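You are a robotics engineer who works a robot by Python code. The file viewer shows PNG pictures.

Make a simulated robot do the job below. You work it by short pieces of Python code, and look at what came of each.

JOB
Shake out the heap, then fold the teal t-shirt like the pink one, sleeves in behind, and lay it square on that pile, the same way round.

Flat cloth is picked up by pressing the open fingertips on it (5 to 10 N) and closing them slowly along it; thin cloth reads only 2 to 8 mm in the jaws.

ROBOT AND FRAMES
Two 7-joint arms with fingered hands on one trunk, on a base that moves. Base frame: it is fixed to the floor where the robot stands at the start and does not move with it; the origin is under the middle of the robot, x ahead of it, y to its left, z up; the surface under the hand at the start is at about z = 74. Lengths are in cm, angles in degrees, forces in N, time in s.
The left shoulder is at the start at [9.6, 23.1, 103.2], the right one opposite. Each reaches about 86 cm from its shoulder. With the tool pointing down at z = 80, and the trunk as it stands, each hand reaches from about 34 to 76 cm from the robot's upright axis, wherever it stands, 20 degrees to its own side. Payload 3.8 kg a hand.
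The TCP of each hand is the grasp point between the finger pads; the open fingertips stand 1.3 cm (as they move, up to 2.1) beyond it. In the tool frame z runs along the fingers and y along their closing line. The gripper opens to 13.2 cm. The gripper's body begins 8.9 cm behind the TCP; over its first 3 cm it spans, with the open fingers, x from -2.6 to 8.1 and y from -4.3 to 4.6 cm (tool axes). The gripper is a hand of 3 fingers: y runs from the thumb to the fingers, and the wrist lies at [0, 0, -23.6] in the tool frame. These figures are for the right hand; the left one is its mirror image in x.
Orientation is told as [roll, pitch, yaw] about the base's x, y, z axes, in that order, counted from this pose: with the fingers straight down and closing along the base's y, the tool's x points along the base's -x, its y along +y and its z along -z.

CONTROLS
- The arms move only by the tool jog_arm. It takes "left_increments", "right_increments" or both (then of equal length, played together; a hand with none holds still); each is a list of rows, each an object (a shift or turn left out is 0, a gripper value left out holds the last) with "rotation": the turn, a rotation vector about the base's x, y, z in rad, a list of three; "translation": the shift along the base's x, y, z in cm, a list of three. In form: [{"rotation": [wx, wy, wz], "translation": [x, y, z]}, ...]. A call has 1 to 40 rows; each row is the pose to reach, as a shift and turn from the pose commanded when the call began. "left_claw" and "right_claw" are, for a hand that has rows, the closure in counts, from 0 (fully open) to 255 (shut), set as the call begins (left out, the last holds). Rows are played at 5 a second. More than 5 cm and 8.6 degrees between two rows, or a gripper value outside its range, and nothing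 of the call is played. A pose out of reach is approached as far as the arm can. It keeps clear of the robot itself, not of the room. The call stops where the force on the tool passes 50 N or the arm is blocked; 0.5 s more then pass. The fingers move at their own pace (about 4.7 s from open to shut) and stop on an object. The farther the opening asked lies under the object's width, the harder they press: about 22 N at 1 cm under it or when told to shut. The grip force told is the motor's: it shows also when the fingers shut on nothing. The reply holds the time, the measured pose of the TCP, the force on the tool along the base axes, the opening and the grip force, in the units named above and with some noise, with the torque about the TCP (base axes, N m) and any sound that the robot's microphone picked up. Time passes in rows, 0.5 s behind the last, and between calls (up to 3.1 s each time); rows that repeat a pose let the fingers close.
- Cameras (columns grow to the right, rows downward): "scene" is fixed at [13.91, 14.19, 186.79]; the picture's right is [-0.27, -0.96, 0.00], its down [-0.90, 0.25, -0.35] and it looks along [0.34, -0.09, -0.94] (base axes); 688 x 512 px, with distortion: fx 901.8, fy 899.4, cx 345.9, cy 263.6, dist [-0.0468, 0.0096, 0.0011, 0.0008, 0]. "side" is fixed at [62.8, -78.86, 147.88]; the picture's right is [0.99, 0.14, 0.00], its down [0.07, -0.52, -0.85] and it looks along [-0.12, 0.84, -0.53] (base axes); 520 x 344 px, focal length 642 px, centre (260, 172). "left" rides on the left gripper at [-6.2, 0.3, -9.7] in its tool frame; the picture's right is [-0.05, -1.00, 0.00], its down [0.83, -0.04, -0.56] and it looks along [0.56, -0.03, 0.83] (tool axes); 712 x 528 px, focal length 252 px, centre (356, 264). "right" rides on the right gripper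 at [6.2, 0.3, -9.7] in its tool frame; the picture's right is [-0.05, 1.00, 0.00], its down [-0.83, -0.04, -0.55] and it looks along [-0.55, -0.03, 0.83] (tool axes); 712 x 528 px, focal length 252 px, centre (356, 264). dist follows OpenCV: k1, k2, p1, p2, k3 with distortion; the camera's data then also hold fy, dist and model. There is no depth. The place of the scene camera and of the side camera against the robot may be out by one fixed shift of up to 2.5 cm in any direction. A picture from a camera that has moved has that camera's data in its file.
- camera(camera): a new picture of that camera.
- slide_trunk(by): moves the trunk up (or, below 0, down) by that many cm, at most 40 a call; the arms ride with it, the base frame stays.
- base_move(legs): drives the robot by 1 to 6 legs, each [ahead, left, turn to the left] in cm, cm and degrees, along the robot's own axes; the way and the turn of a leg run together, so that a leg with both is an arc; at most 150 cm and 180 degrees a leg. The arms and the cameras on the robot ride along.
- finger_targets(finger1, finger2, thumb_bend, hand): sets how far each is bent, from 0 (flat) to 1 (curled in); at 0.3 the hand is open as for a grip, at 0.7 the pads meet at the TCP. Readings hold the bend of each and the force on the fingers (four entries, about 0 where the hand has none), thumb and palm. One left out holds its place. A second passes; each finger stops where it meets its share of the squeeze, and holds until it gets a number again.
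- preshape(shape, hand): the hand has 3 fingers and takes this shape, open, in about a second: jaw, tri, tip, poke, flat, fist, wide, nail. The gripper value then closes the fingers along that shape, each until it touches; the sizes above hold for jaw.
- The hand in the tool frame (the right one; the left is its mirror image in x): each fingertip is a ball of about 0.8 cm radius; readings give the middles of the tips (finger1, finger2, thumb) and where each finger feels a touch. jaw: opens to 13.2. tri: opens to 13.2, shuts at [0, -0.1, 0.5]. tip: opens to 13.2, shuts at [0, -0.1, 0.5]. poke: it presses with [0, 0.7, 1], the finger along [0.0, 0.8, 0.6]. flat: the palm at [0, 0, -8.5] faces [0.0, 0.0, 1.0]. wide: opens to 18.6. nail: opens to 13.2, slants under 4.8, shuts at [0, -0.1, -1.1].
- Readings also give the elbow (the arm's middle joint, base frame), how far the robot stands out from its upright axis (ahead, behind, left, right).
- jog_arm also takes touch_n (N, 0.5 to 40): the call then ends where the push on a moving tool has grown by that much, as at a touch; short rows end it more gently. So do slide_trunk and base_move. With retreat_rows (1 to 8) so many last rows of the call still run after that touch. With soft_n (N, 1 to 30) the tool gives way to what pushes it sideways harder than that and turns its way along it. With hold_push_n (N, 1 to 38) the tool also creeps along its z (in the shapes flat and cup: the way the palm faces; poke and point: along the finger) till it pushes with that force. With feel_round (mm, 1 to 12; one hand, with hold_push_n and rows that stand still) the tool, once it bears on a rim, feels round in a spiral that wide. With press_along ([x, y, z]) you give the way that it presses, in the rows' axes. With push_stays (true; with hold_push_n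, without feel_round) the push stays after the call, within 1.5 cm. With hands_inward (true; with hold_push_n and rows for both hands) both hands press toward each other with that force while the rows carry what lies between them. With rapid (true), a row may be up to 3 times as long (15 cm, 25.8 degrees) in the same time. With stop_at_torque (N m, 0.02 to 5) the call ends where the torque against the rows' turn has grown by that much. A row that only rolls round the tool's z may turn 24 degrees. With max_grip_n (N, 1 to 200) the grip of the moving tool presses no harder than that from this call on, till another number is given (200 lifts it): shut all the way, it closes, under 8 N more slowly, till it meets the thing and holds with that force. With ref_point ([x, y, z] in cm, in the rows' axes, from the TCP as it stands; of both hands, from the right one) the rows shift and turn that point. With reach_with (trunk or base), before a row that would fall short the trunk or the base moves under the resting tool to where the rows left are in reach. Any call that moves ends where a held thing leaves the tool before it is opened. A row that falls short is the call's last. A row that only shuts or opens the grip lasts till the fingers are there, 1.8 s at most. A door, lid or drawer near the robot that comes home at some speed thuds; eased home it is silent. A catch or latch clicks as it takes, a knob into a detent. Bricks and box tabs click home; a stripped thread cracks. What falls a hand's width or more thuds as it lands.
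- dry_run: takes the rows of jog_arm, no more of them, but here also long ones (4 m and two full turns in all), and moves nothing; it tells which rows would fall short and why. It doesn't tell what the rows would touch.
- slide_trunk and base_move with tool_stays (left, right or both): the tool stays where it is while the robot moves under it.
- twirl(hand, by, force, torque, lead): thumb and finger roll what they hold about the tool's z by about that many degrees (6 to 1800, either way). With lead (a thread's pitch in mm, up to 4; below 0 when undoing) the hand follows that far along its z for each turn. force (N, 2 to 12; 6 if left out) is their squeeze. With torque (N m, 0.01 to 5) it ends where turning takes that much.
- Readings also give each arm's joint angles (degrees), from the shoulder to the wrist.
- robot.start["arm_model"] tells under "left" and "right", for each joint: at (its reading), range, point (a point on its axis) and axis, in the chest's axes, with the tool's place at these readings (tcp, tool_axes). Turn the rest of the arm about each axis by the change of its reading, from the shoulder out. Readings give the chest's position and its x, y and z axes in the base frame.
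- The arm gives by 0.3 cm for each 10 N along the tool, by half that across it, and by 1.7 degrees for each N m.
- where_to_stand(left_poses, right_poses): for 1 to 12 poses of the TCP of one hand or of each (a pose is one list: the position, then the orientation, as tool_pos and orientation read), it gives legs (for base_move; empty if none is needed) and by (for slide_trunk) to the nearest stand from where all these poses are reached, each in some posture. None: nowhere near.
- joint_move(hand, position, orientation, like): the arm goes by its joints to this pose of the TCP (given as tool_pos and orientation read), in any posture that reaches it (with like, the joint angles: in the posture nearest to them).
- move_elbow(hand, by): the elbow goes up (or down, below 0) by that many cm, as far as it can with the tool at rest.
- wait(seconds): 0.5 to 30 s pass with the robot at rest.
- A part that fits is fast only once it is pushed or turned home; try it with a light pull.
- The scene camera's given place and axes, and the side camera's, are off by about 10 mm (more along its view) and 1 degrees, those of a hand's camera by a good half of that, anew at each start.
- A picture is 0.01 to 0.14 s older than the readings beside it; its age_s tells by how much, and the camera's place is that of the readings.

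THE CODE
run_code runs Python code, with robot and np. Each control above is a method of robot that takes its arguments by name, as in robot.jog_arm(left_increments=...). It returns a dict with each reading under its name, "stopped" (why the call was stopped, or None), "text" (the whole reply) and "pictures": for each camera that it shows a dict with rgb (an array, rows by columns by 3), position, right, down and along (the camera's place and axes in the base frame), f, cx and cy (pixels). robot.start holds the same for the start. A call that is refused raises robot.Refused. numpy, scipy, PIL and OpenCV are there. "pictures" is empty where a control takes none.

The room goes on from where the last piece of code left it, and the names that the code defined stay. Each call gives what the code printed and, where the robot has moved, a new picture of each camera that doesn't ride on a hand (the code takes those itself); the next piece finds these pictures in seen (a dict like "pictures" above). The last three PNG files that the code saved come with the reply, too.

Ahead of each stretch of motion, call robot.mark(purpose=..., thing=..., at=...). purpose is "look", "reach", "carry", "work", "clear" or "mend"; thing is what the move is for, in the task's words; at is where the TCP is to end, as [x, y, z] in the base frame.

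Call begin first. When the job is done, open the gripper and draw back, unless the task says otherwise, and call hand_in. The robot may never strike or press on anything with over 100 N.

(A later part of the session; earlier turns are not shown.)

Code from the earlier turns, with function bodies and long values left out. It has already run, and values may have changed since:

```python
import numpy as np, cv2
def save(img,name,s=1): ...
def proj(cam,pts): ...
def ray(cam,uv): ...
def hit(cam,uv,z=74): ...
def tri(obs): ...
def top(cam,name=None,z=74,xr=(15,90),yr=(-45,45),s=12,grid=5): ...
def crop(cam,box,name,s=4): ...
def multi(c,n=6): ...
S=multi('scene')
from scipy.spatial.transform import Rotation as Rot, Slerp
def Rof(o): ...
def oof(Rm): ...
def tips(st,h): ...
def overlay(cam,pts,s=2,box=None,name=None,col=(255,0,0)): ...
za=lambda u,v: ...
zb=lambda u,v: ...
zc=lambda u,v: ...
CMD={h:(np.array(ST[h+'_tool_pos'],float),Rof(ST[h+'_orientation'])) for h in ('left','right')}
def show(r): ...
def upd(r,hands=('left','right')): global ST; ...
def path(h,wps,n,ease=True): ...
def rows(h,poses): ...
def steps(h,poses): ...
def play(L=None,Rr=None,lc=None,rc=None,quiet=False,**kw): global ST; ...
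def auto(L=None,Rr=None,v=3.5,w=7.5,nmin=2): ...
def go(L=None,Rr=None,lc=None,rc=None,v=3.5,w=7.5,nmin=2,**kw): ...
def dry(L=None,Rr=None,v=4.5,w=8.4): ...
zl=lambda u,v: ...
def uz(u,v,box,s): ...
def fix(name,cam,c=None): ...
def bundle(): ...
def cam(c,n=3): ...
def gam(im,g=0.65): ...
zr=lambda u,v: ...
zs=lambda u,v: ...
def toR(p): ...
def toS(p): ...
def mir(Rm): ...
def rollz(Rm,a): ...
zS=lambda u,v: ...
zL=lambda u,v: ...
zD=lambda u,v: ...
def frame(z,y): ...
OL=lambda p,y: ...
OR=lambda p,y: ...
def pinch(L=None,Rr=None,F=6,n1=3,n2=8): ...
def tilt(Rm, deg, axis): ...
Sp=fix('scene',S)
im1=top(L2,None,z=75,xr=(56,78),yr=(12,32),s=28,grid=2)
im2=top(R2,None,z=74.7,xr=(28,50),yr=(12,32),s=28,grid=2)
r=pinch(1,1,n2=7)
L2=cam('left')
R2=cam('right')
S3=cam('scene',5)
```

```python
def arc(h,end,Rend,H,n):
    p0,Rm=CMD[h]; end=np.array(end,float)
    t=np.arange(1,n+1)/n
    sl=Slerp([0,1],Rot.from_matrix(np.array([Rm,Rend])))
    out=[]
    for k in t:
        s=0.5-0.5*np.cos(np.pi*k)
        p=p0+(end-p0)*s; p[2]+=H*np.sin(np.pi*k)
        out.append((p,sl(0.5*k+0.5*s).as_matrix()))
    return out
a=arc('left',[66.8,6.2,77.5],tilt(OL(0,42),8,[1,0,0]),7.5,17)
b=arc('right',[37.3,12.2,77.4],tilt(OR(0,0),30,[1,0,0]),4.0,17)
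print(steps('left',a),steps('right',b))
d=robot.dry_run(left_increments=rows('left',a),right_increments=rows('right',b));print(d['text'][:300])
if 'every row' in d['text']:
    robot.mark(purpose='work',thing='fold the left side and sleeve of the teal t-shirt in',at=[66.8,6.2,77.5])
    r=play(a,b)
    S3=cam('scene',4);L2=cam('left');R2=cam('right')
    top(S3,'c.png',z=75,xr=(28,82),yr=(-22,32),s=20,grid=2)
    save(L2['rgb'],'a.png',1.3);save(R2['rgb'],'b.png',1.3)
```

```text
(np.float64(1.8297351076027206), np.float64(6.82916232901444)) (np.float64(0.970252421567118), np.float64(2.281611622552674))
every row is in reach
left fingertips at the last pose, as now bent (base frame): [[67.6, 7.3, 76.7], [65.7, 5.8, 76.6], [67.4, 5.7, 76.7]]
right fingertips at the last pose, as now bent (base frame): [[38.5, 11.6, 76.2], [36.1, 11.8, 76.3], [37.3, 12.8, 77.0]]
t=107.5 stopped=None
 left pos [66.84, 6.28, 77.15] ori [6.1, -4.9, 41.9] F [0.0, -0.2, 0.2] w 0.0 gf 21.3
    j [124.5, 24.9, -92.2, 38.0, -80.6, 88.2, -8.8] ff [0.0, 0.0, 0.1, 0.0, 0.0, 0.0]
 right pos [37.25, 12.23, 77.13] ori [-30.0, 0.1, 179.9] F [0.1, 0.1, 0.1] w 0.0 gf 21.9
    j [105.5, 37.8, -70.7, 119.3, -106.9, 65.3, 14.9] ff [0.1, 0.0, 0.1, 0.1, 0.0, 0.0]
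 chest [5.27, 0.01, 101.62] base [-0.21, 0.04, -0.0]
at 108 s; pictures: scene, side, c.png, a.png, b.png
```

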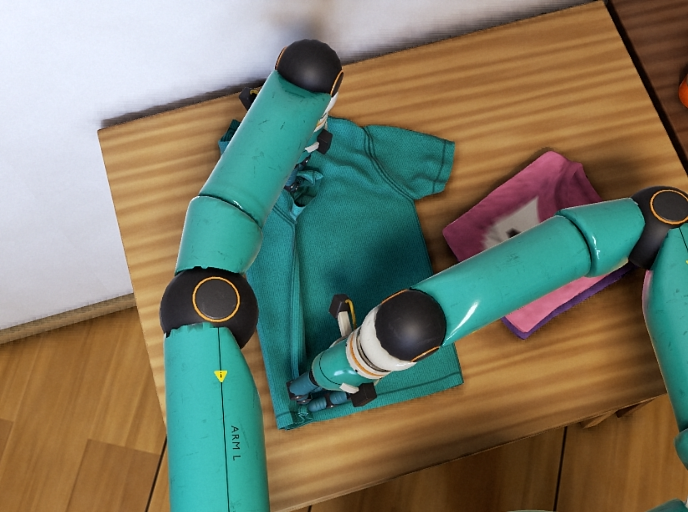

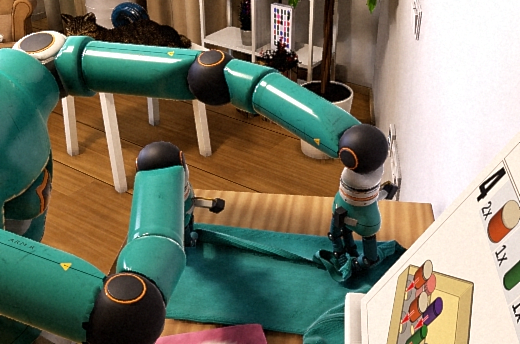

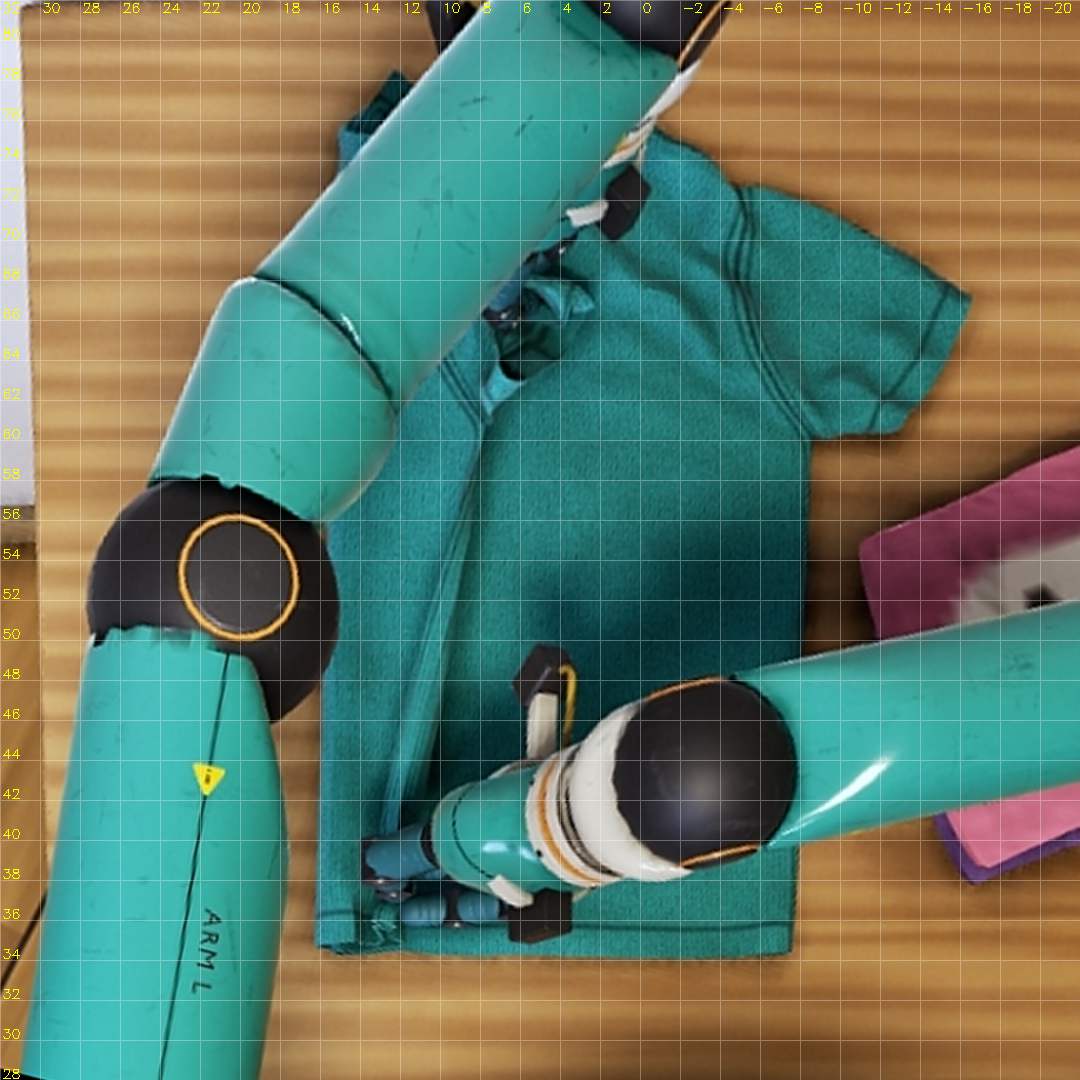

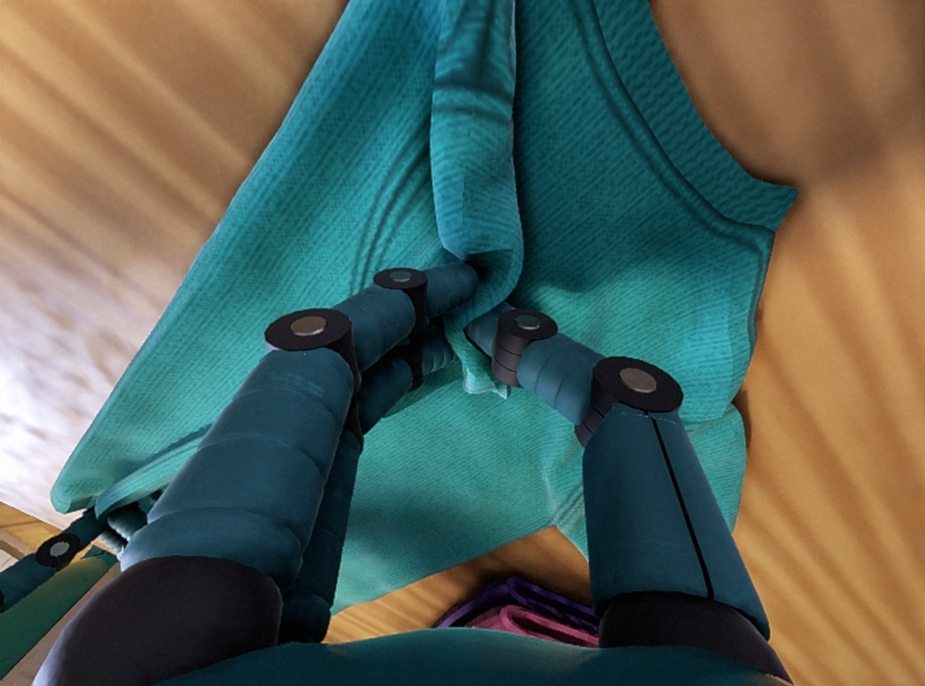

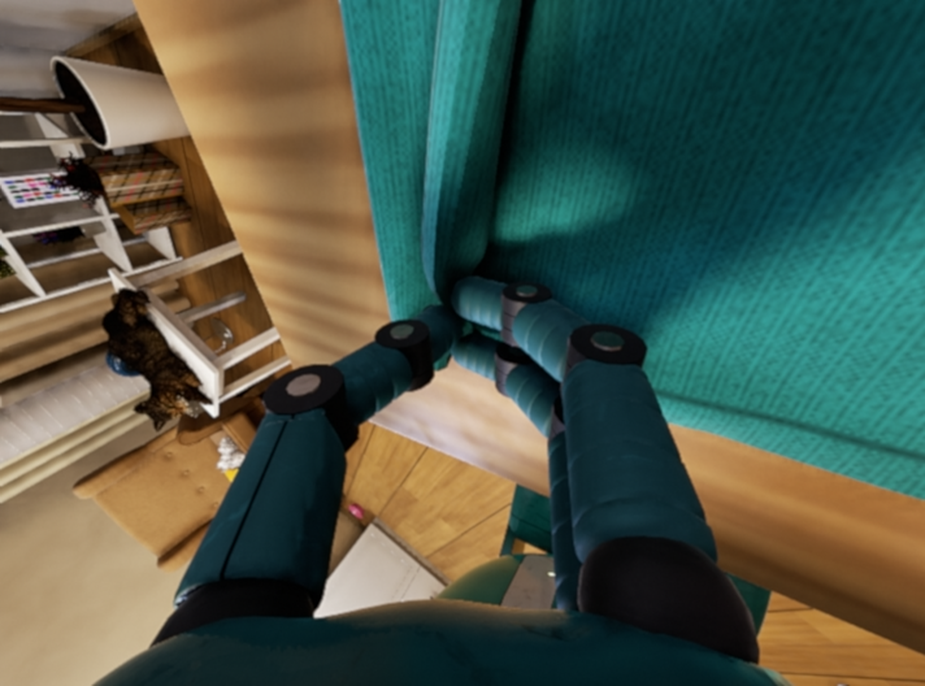

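```python
robot.mark(purpose='clear',thing='left flap of the teal t-shirt',at=[69,3.5,81])
a=path('left',[([66.9,6.2,77.2],None)],4)
b=path('right',[([37.3,12.0,77.3],tilt(OR(0,0),18,[1,0,0]))],4)
r=play(a,b,lc=195,rc=195,quiet=True)
WL=[([69.2,3.9,77.3],None),([68.5,2.5,82],tilt(OL(0,38),4,[1,0,0])),([60,8,86],OL(0,25))]
WR=[([37.3,8.3,77.2],tilt(OR(0,0),12,[1,0,0])),([37.5,4,82],OR(0,-3)),([41,-14,87],OR(0,-22))]
dry(WL,WR)
r=go(WL,WR,v=2.6)
S3=cam('scene',4);L2=cam('left');R2=cam('right');D3=cam('side')
top(S3,'c.png',z=75,xr=(28,82),yr=(-22,32),s=20,grid=2)
save(L2['rgb'],'a.png',1.3);save(gam(D3['rgb'][150:344,130:430]),'b.png',3.6)
```

```text
left hand would fall short: row 2, 3 (row 2: the arm is stretched; short by 1.5 cm and 1.0 degrees; another posture of the arm reaches the last pose; with reach_with the robot looks for a place from which the rows are in reach)
right hand would fall short: row 2, 3 (row 2: the arm would meet the other arm; short by 0.6 cm and 1.0 degrees; another posture of the arm reaches the last pose; with reach_with the robot looks for a place from which the rows are in reach)
left fingertips at the last pose, as now bent (base frame): [[60.1, 10.8, 85.2], [57.9, 9.8, 85.2], [61.1, 5.9, 85.3]]
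right fingertips at the last pose, as now bent (base frame): [[43.0, -15.7, 86.2], [40.7, -16.6, 86.2], [40.0, -
t=109.7 stopped=None
 left pos [68.28, 5.15, 76.91] ori [6.0, -4.9, 41.8] F [0.3, -0.3, 0.2] w 3.28 gf 0.2
    j [124.0, 13.4, -92.0, 15.0, -80.5, 89.9, -20.1] ff [0.0, 0.0, 0.0, 0.0, 0.0, 0.1]
 right pos [37.23, 8.86, 76.93] ori [-13.3, -0.3, 179.7] F [0.0, 0.5, -0.2] w 3.21 gf 0.1
    j [113.0, 34.4, -73.4, 115.0, -97.6, 78.9, 15.5] ff [0.0, 0.0, 0.1, 0.0, 0.1, 0.1]
 chest [5.27, 0.04, 101.62] base [-0.21, 0.04, -0.0]
at 110 s; pictures: scene, side, c.png, a.png, b.png
```

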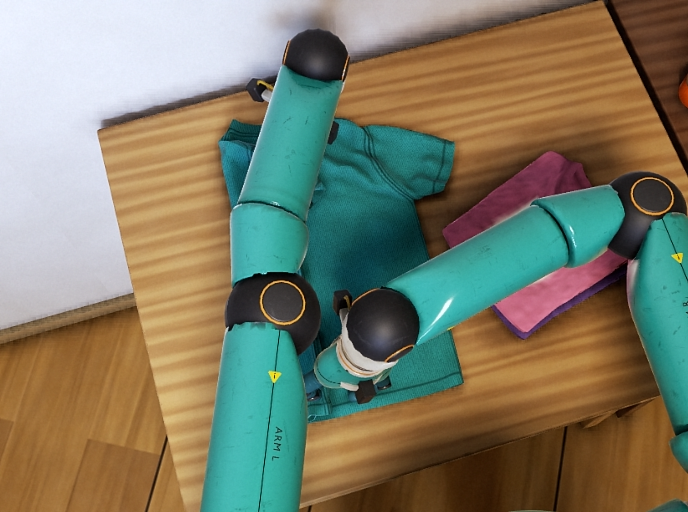

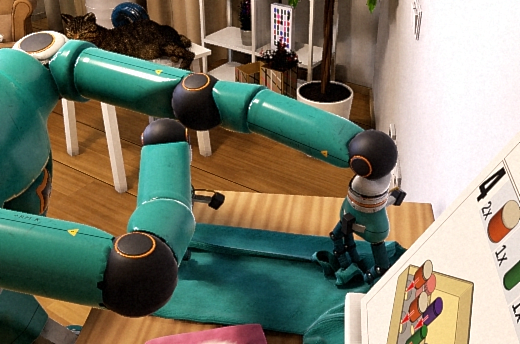

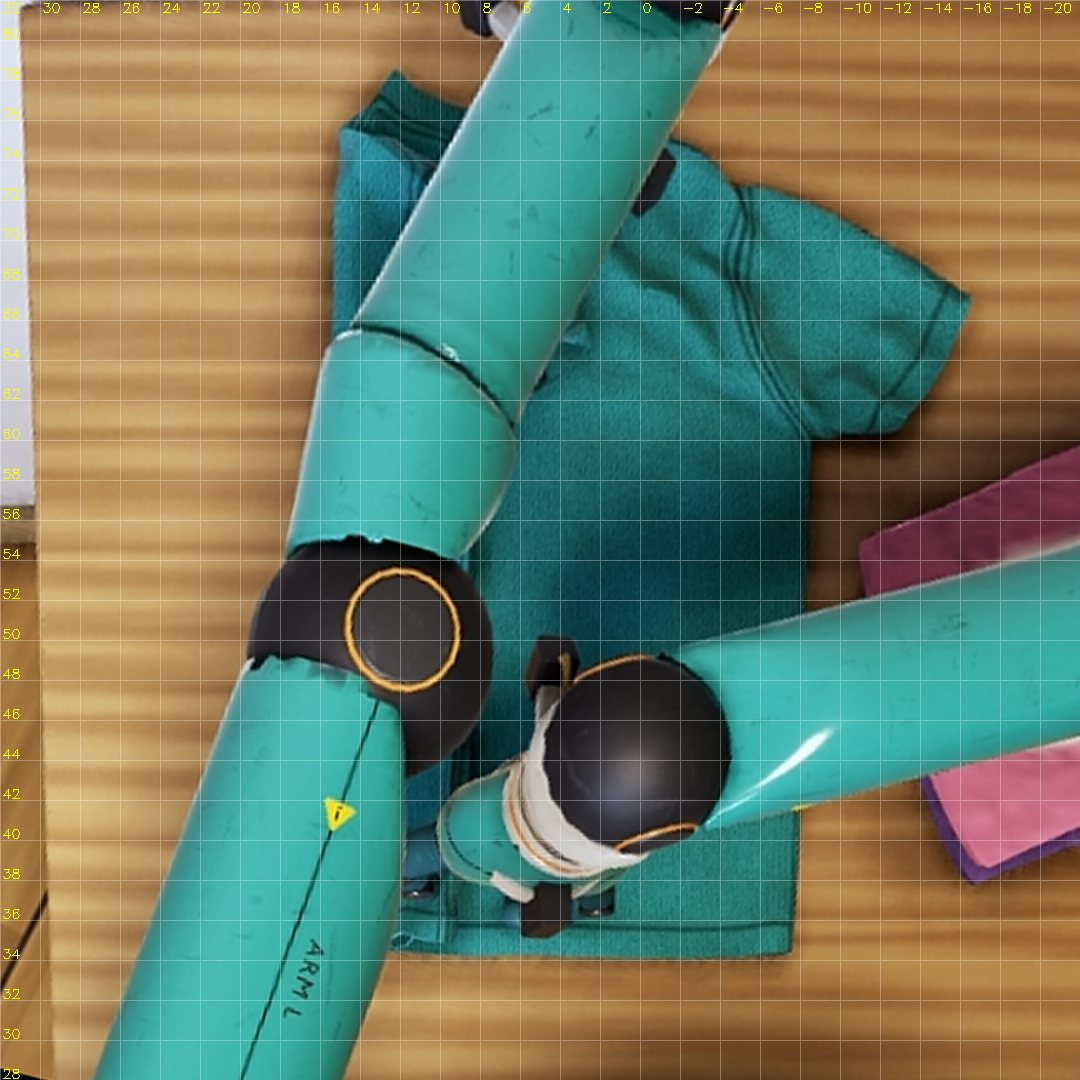

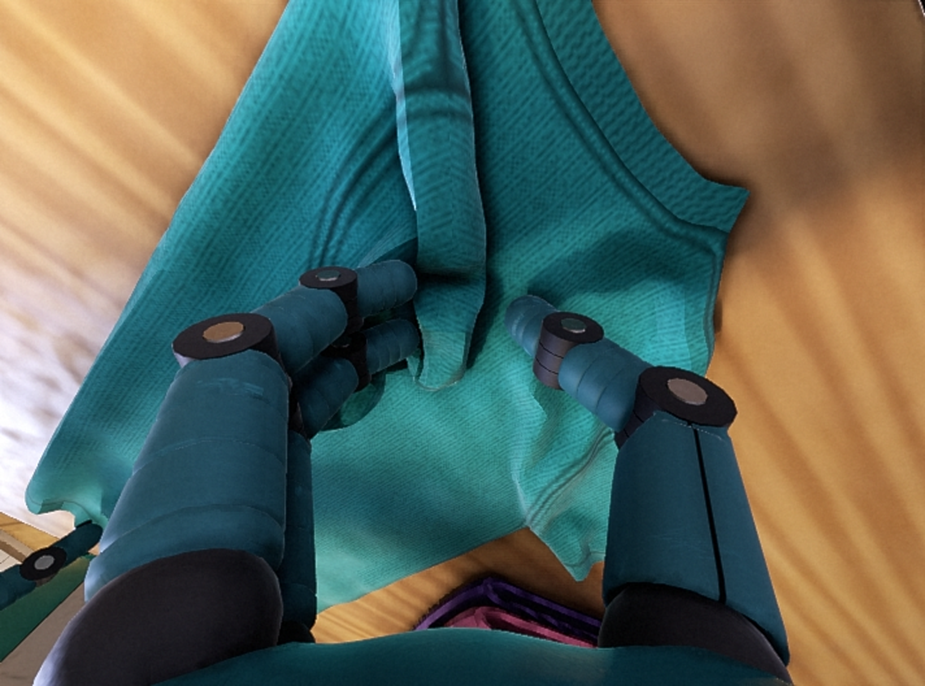

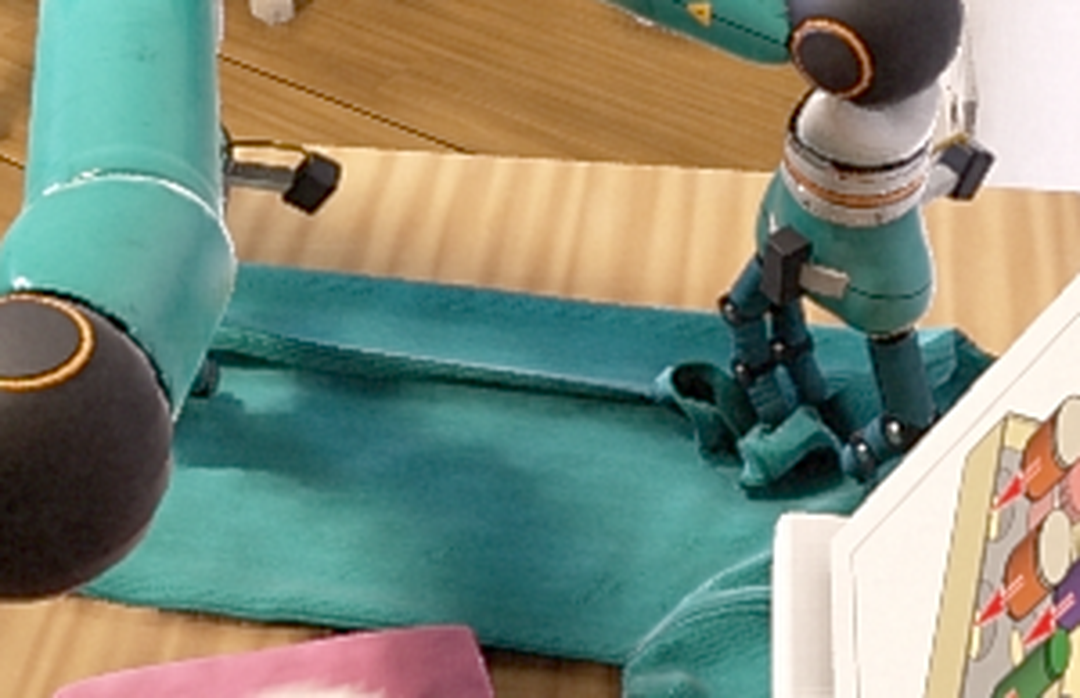

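```python
def safe(a,b):
    k={}
    if a:k['left_increments']=rows('left',a)
    if b:k['right_increments']=rows('right',b)
    t=robot.dry_run(**k)['text']
    if 'every row is in reach' not in t: print(t[:600]); return False
    return True
def go(L=None,Rr=None,lc=None,rc=None,v=3.5,w=7.5,nmin=2,**kw):
    a,b=auto(L,Rr,v,w,nmin)
    if not safe(a,b): raise Exception('not in reach')
    return play(a,b,lc,rc,**kw)
Rl=CMD['left'][1]
WL=[([69.8,3.4,77.2],tilt(Rl,-12,[0,1,0])),([69.3,3,81.5],tilt(OL(0,38),-14,[0,1,0])),([56,10,88],OL(0,20))]
WR=[([37.3,6.2,77.3],tilt(OR(0,0),14,[1,0,0])),([37.5,1,82],tilt(OR(0,-3),8,[1,0,0])),([43,-17,88],OR(0,-22))]
robot.mark(purpose='reach',thing='right sleeve and right hem corner of the teal t-shirt',at=[43,-17,88])
r=go(WL,WR,v=3)
S3=cam('scene',4);L2=cam('left');R2=cam('right');D3=cam('side')
top(S3,'c.png',z=75,xr=(28,82),yr=(-22,32),s=20,grid=2)
save(L2['rgb'],'a.png',1.3);save(gam(D3['rgb'][150:344,130:430]),'b.png',3.6)
```

```text
t=112.6 stopped=None
 left pos [55.95, 10.04, 88.02] ori [-0.1, -0.2, 20.1] F [0.3, -0.2, 0.2] w 3.28 gf 0.0
    j [134.4, 55.5, -89.3, 88.3, -72.0, 86.7, -9.5] ff [0.0, 0.1, 0.0, 0.0, 0.0, 0.0]
 right pos [43.05, -17.03, 88.04] ori [0.2, 0.0, -157.7] F [-0.3, 0.3, 0.0] w 3.21 gf 0.2
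    j [116.0, 74.2, -62.7, 122.6, -75.4, 96.8, -35.5] ff [0.0, 0.0, 0.0, 0.0, 0.0, 0.0]
 chest [5.27, 0.02, 101.6] base [-0.2, 0.04, -0.0]
at 113 s; pictures: scene, side, c.png, a.png, b.png
```

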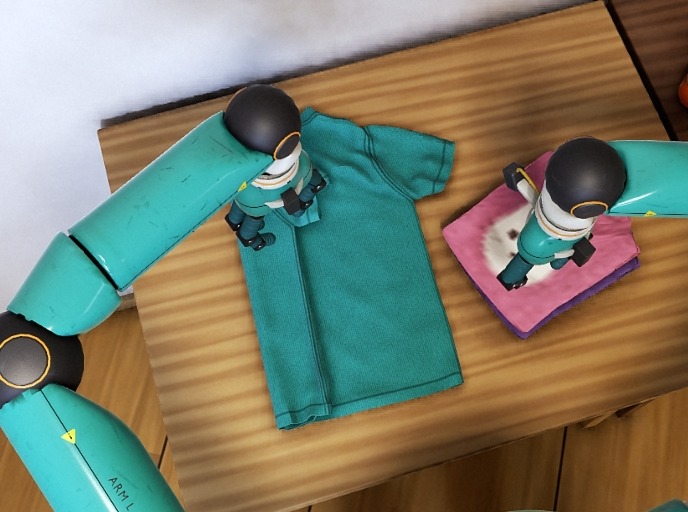

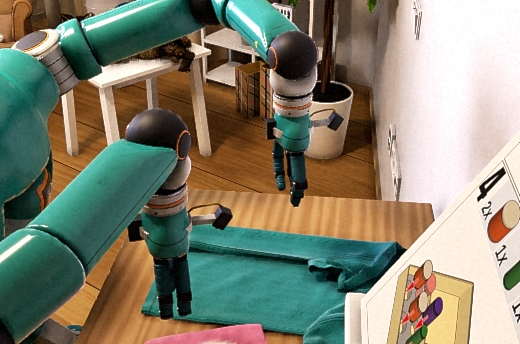

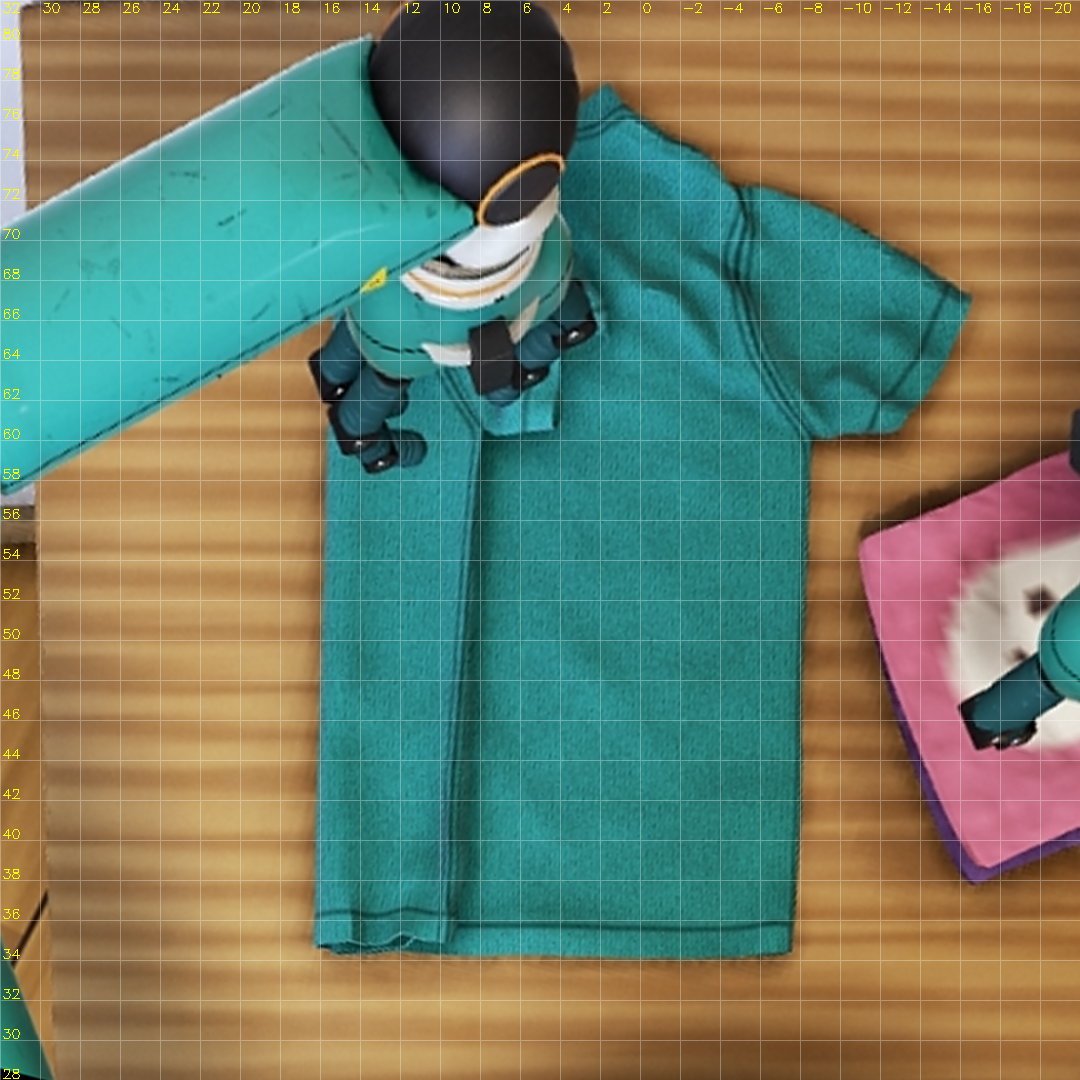

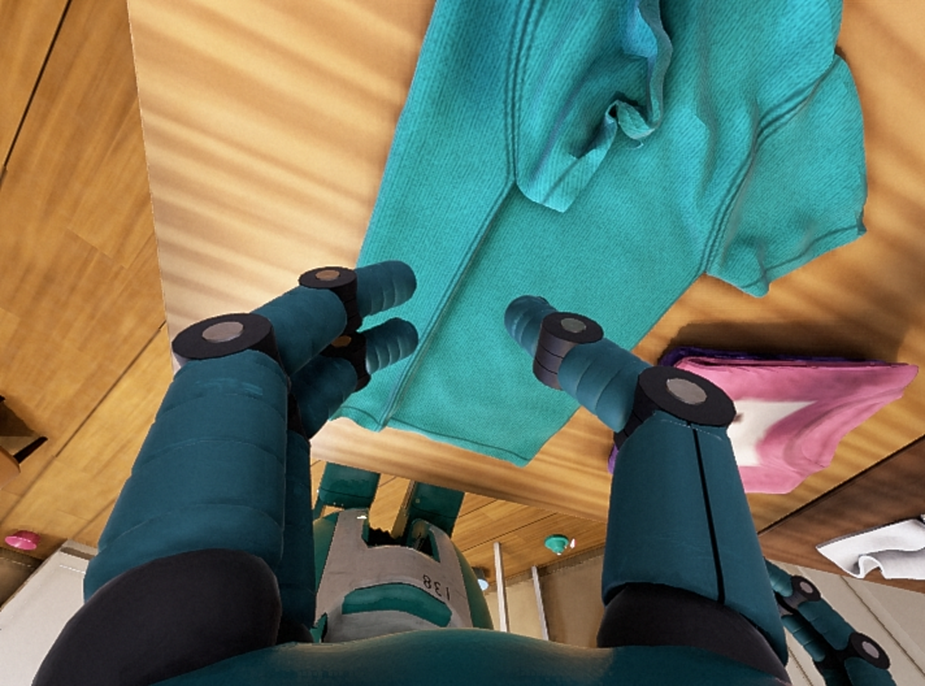

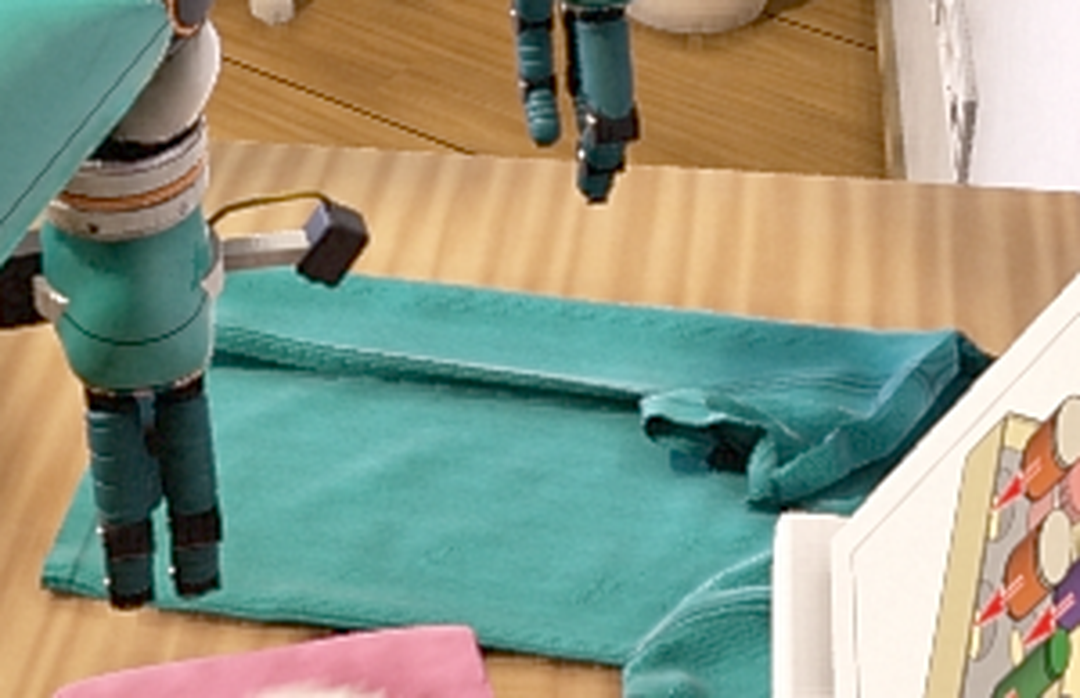

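```python
robot.mark(purpose='reach',thing='right sleeve and right hem corner of the teal t-shirt',at=[67.9,-13.4,80])
WL=[([46,3,87],OL(0,10)),([37.2,-6.9,80.5],OL(0,0))]
WR=[([57,-17,86],OR(0,-45)),([67.9,-13.4,80.5],OR(0,-62))]
r=go(WL,WR,v=3.2)
L2=cam('left');R2=cam('right')
im1=top(L2,None,z=74.7,xr=(26,48),yr=(-18,4),s=26,grid=2)
im2=top(R2,None,z=74.8,xr=(56,78),yr=(-24,-2),s=26,grid=2)
save(np.hstack([im1,im2]),'b.png')
S3=cam('scene',4);top(S3,'c.png',z=75,xr=(28,82),yr=(-22,32),s=20,grid=2)
```

```text
t=115.1 stopped=None
 left pos [37.2, -6.92, 80.48] ori [0.4, 0.0, 0.1] F [0.3, -0.3, 0.4] w 3.28 gf 0.0
    j [135.2, 32.2, -88.5, 109.2, -78.1, 76.3, 13.8] ff [0.1, 0.0, 0.0, 0.1, 0.0, 0.0]
 right pos [67.94, -13.44, 80.5] ori [0.3, 0.0, -117.8] F [0.1, 0.3, 0.2] w 3.21 gf 0.0
    j [117.1, 39.8, -70.5, 49.9, -92.3, 93.2, -116.5] ff [0.0, 0.1, 0.1, 0.0, 0.1, 0.0]
 chest [5.26, 0.01, 101.61] base [-0.21, 0.04, -0.0]
at 115 s; pictures: scene, side, b.png, c.png
```

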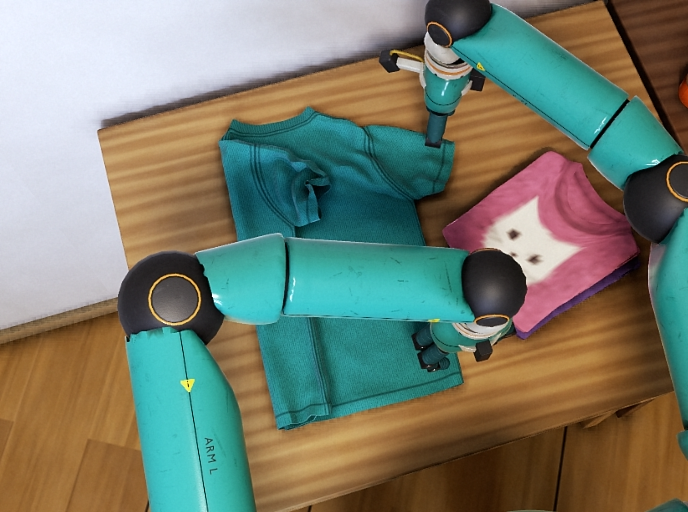

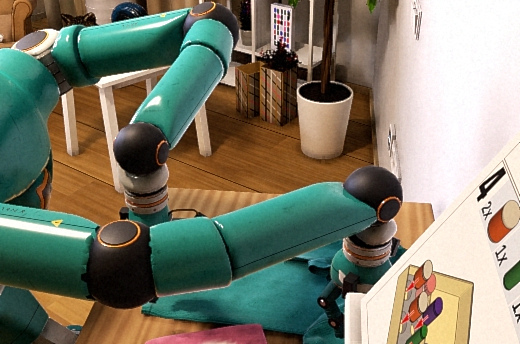

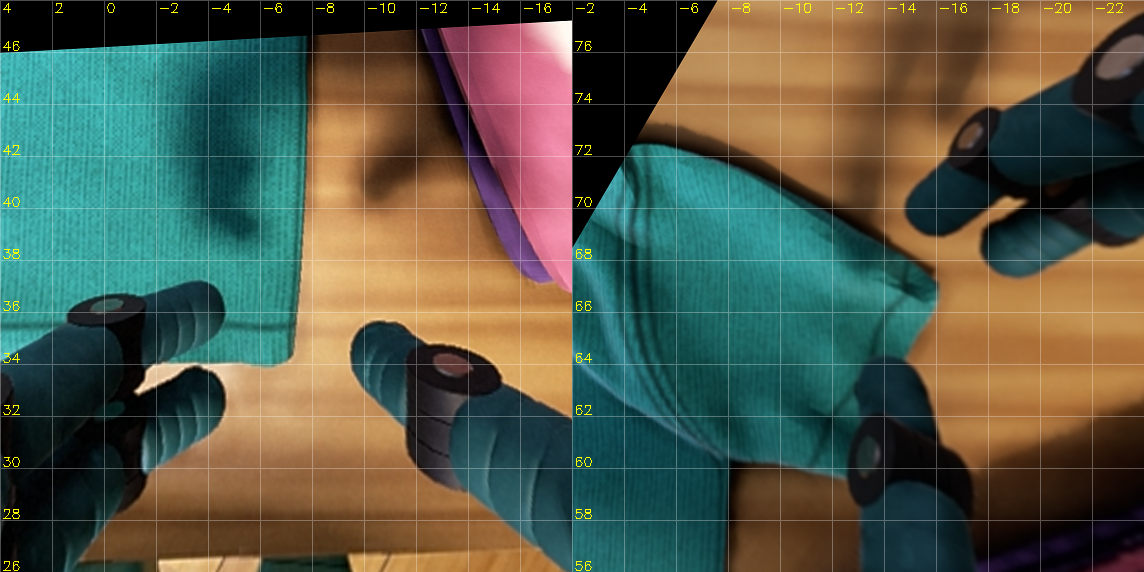

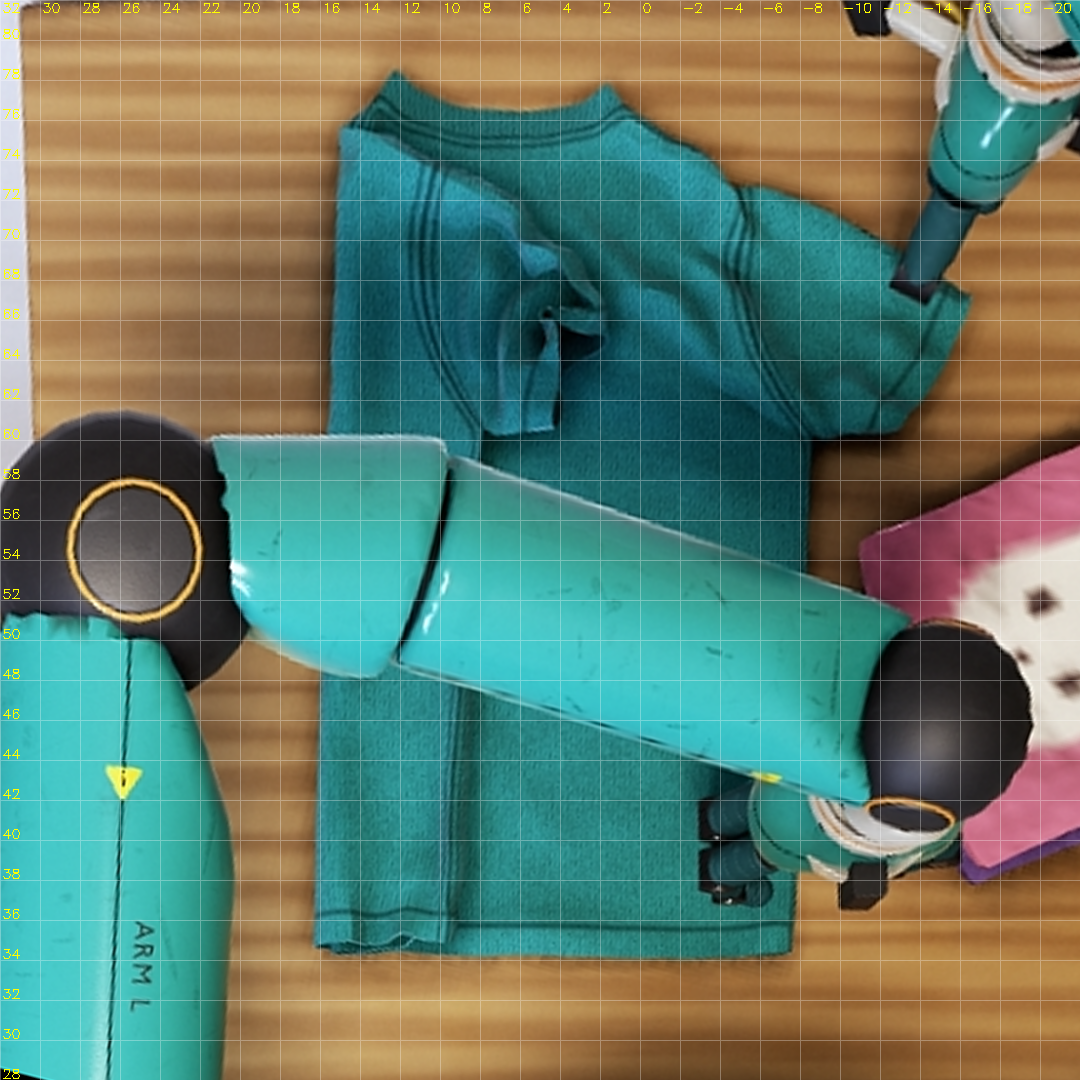

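```python
robot.mark(purpose='reach',thing='right sleeve and right hem corner of the teal t-shirt',at=[68.1,-12.9,75.7])
r=go([([36.9,-6.7,75.55],None)],[([68.1,-12.9,75.85],None)],v=2,quiet=True)
print(r['left_contact_force'],r['right_contact_force'])
r=pinch(1,1,n1=2,n2=7)
L2=cam('left');R2=cam('right')
save(np.hstack([L2['rgb'][90:370,200:520],R2['rgb'][90:370,200:520]]),'a.png',2.2)
S3=cam('scene',4);top(S3,'c.png',z=75,xr=(28,82),yr=(-22,32),s=20,grid=2)
```

```text
[0.1, -0.4, 0.2] [-0.3, 0.5, 0.1]
pressed [([36.89, -6.71, 75.36], [0.0, 0.7, 7.3]), ([68.08, -12.9, 75.67], [-0.6, 0.2, 4.6])]
shut [([36.85, -6.71, 75.27], [1.3, 0.2, 5.2], 0.0, [[-1.29, 0.07, 0.41], [1.16, 0.26, 0.4], [-0.01, 0.11, 0.28]]), ([68.05, -12.82, 75.72], [-2.2, 0.8, 6.6], 0.0, [[1.16, 0.38, 0.6], [-1.16, 0.38, 0.55], [0.0, -0.76, 0.4]])]
at 121 s; pictures: scene, side, a.png, c.png
```

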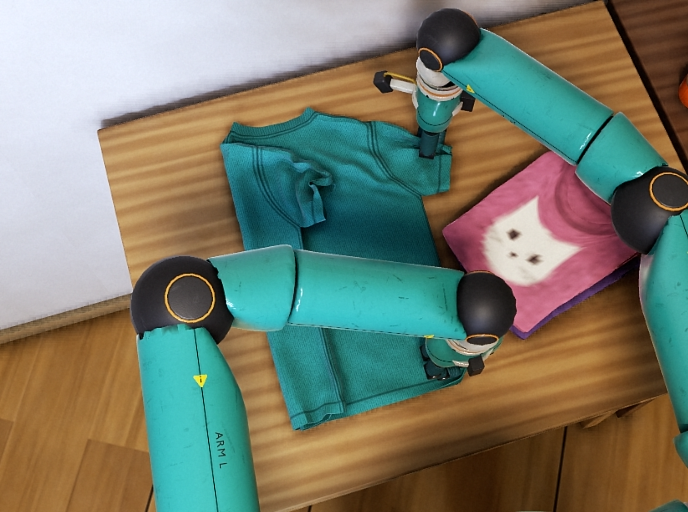

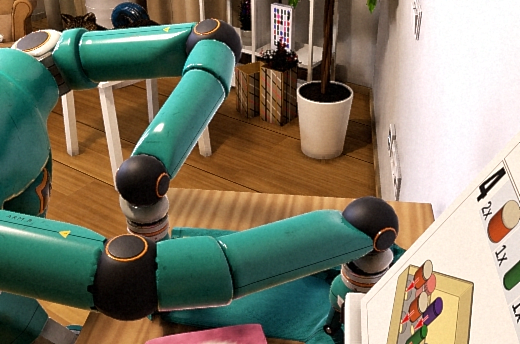

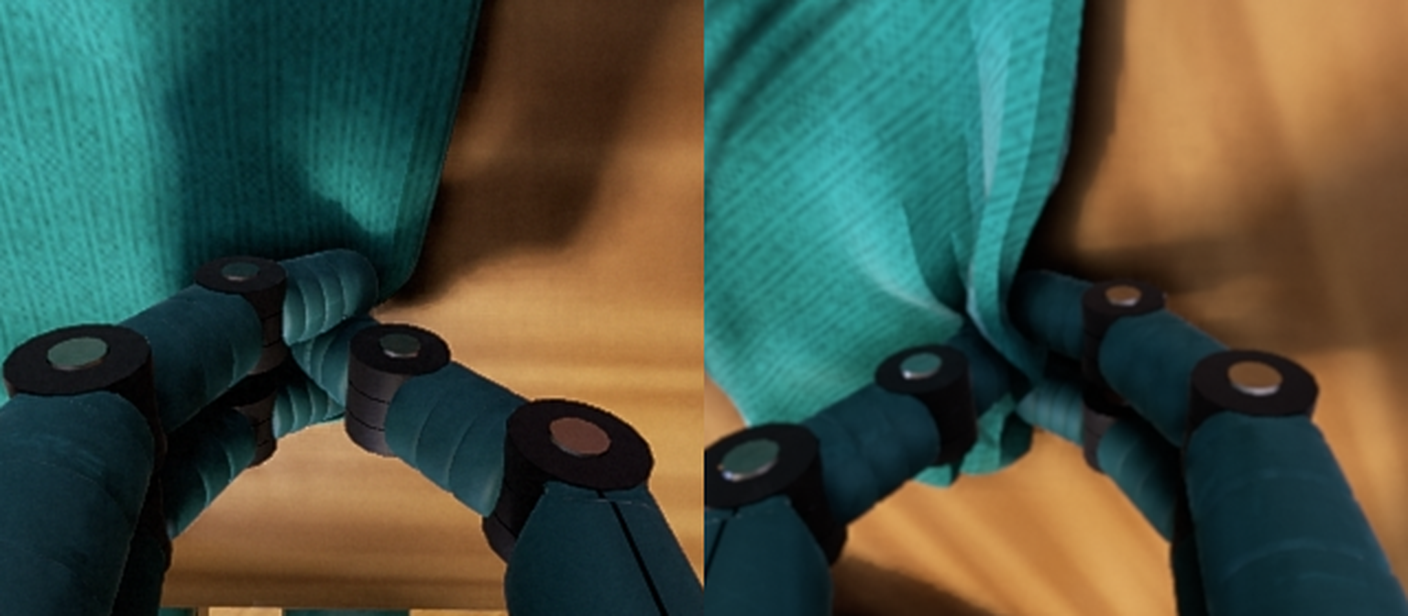

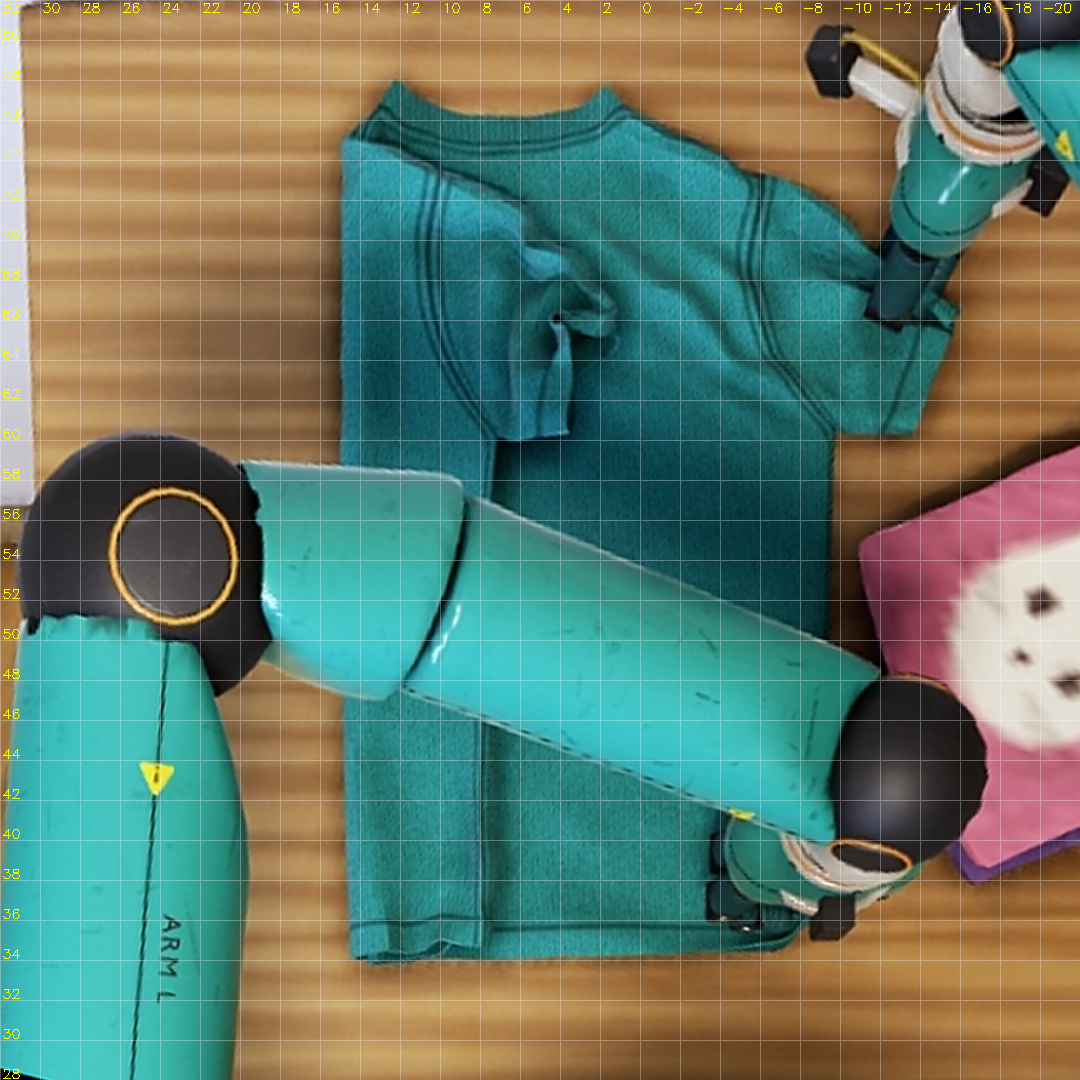

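```python
Rend=tilt(OR(0,45),-14,[0.0,1,0]); Rend=tilt(Rend,3,[1,0,0])
b=arc('right',[68.0,6.2,78.4],Rend,7.0,19)
a=arc('left',[36.9,0.0,77.0],tilt(OL(0,0),-28,[1,0,0]),4.0,19)
print(steps('left',a),steps('right',b))
if safe(a,b):
    robot.mark(purpose='work',thing='fold the right side and sleeve of the teal t-shirt in',at=[68,6.2,78.4])
    r=play(a[:6],b[:6])
    L2=cam('left');R2=cam('right')
    save(np.hstack([L2['rgb'][40:400,160:560],R2['rgb'][40:400,160:560]]),'a.png',1.8)
```

```text
(np.float64(0.7001915300721797), np.float64(1.906544551502518)) (np.float64(1.602215300133603), np.float64(7.3143531849812415))
t=122.4 stopped=None
 left pos [36.91, -5.19, 78.8] ori [-7.7, -0.2, 0.2] F [0.6, -0.6, 0.1] w 0.0 gf 21.7
    j [131.2, 40.1, -89.3, 118.4, -85.1, 67.9, 15.9] ff [0.0, 0.0, 0.0, 0.0, 0.0, 0.1]
 right pos [68.13, -8.61, 81.82] ori [-1.0, 4.4, -147.0] F [-0.3, -0.2, -0.2] w 0.0 gf 22.4
    j [118.3, 37.0, -69.0, 51.0, -92.5, 90.6, -83.1] ff [0.1, 0.0, 0.0, 0.0, 0.0, 0.0]
 chest [5.25, -0.01, 101.64] base [-0.21, 0.04, -0.0]
at 122 s; pictures: scene, side, a.png
```

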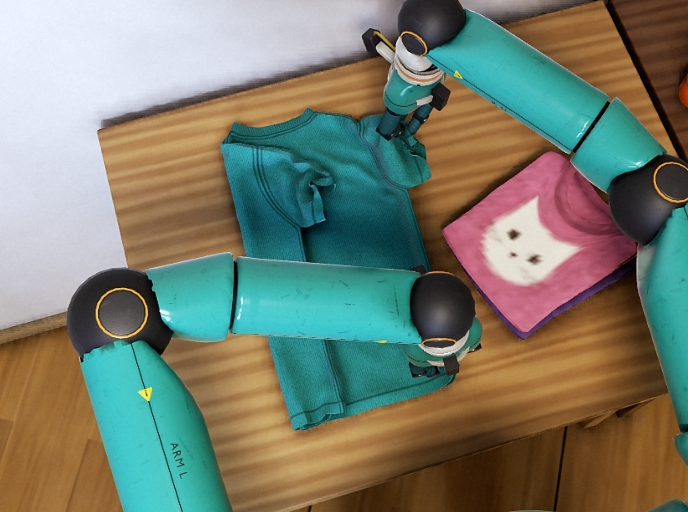

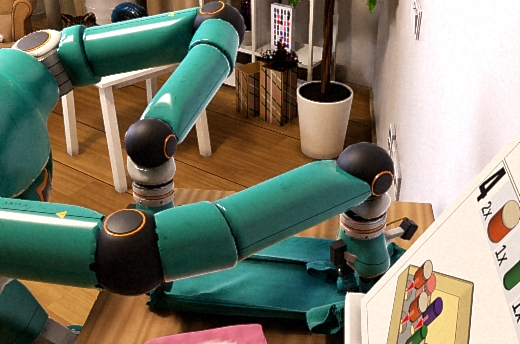

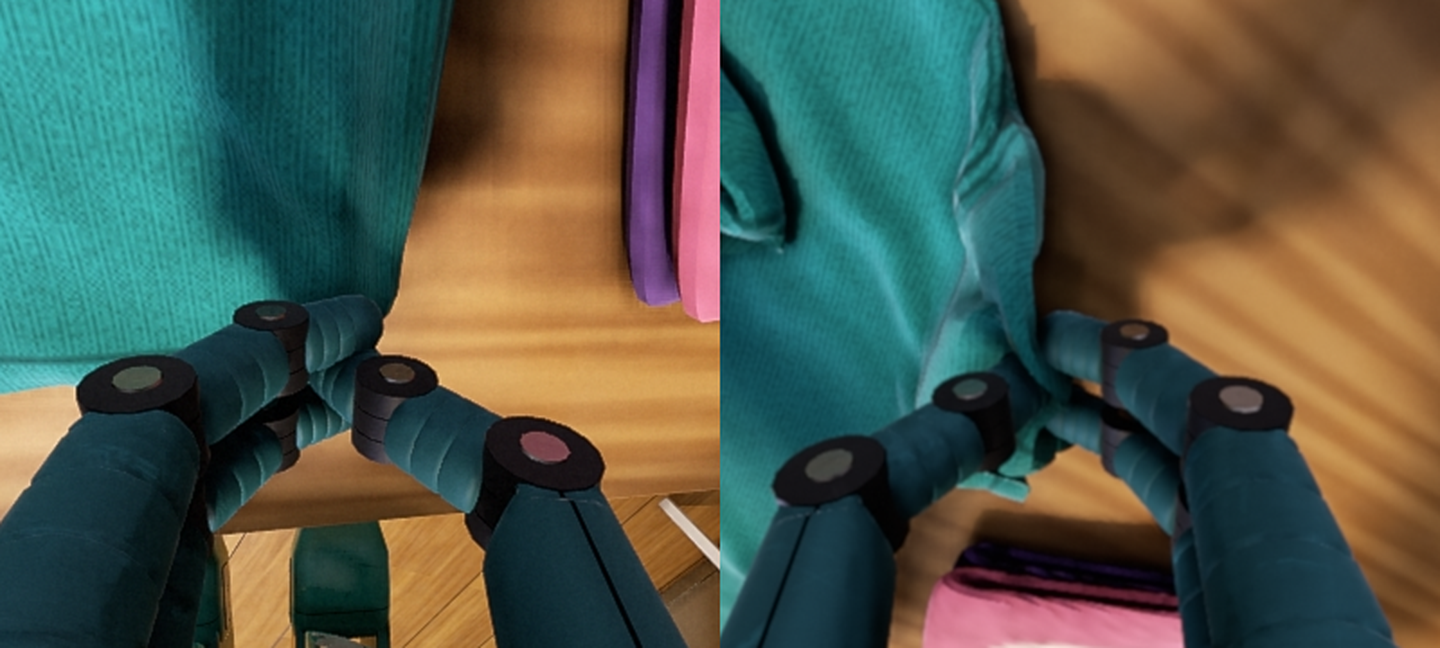

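```python
r=play(a[6:],b[6:])
S3=cam('scene',4);L2=cam('left');R2=cam('right')
top(S3,'c.png',z=75,xr=(28,82),yr=(-22,32),s=20,grid=2)
save(L2['rgb'],'a.png',1.3);save(R2['rgb'],'b.png',1.3)
```

```text
t=125.5 stopped=None
 left pos [36.95, 0.05, 76.8] ori [-28.2, -0.1, 0.0] F [0.2, -0.2, 0.3] w 0.0 gf 21.9
    j [116.8, 63.0, -88.5, 133.8, -98.9, 48.4, 9.2] ff [0.0, 0.1, 0.0, 0.0, 0.0, 0.0]
 right pos [68.04, 6.08, 78.06] ori [-12.0, 7.6, 134.0] F [-0.7, -0.3, 0.2] w 0.0 gf 22.1
    j [119.9, 19.0, -72.1, 45.1, -103.0, 79.7, 7.7] ff [0.1, 0.1, 0.0, 0.0, 0.0, 0.0]
 chest [5.28, -0.0, 101.54] base [-0.21, 0.04, -0.0]
at 126 s; pictures: scene, side, c.png, a.png, b.png
```

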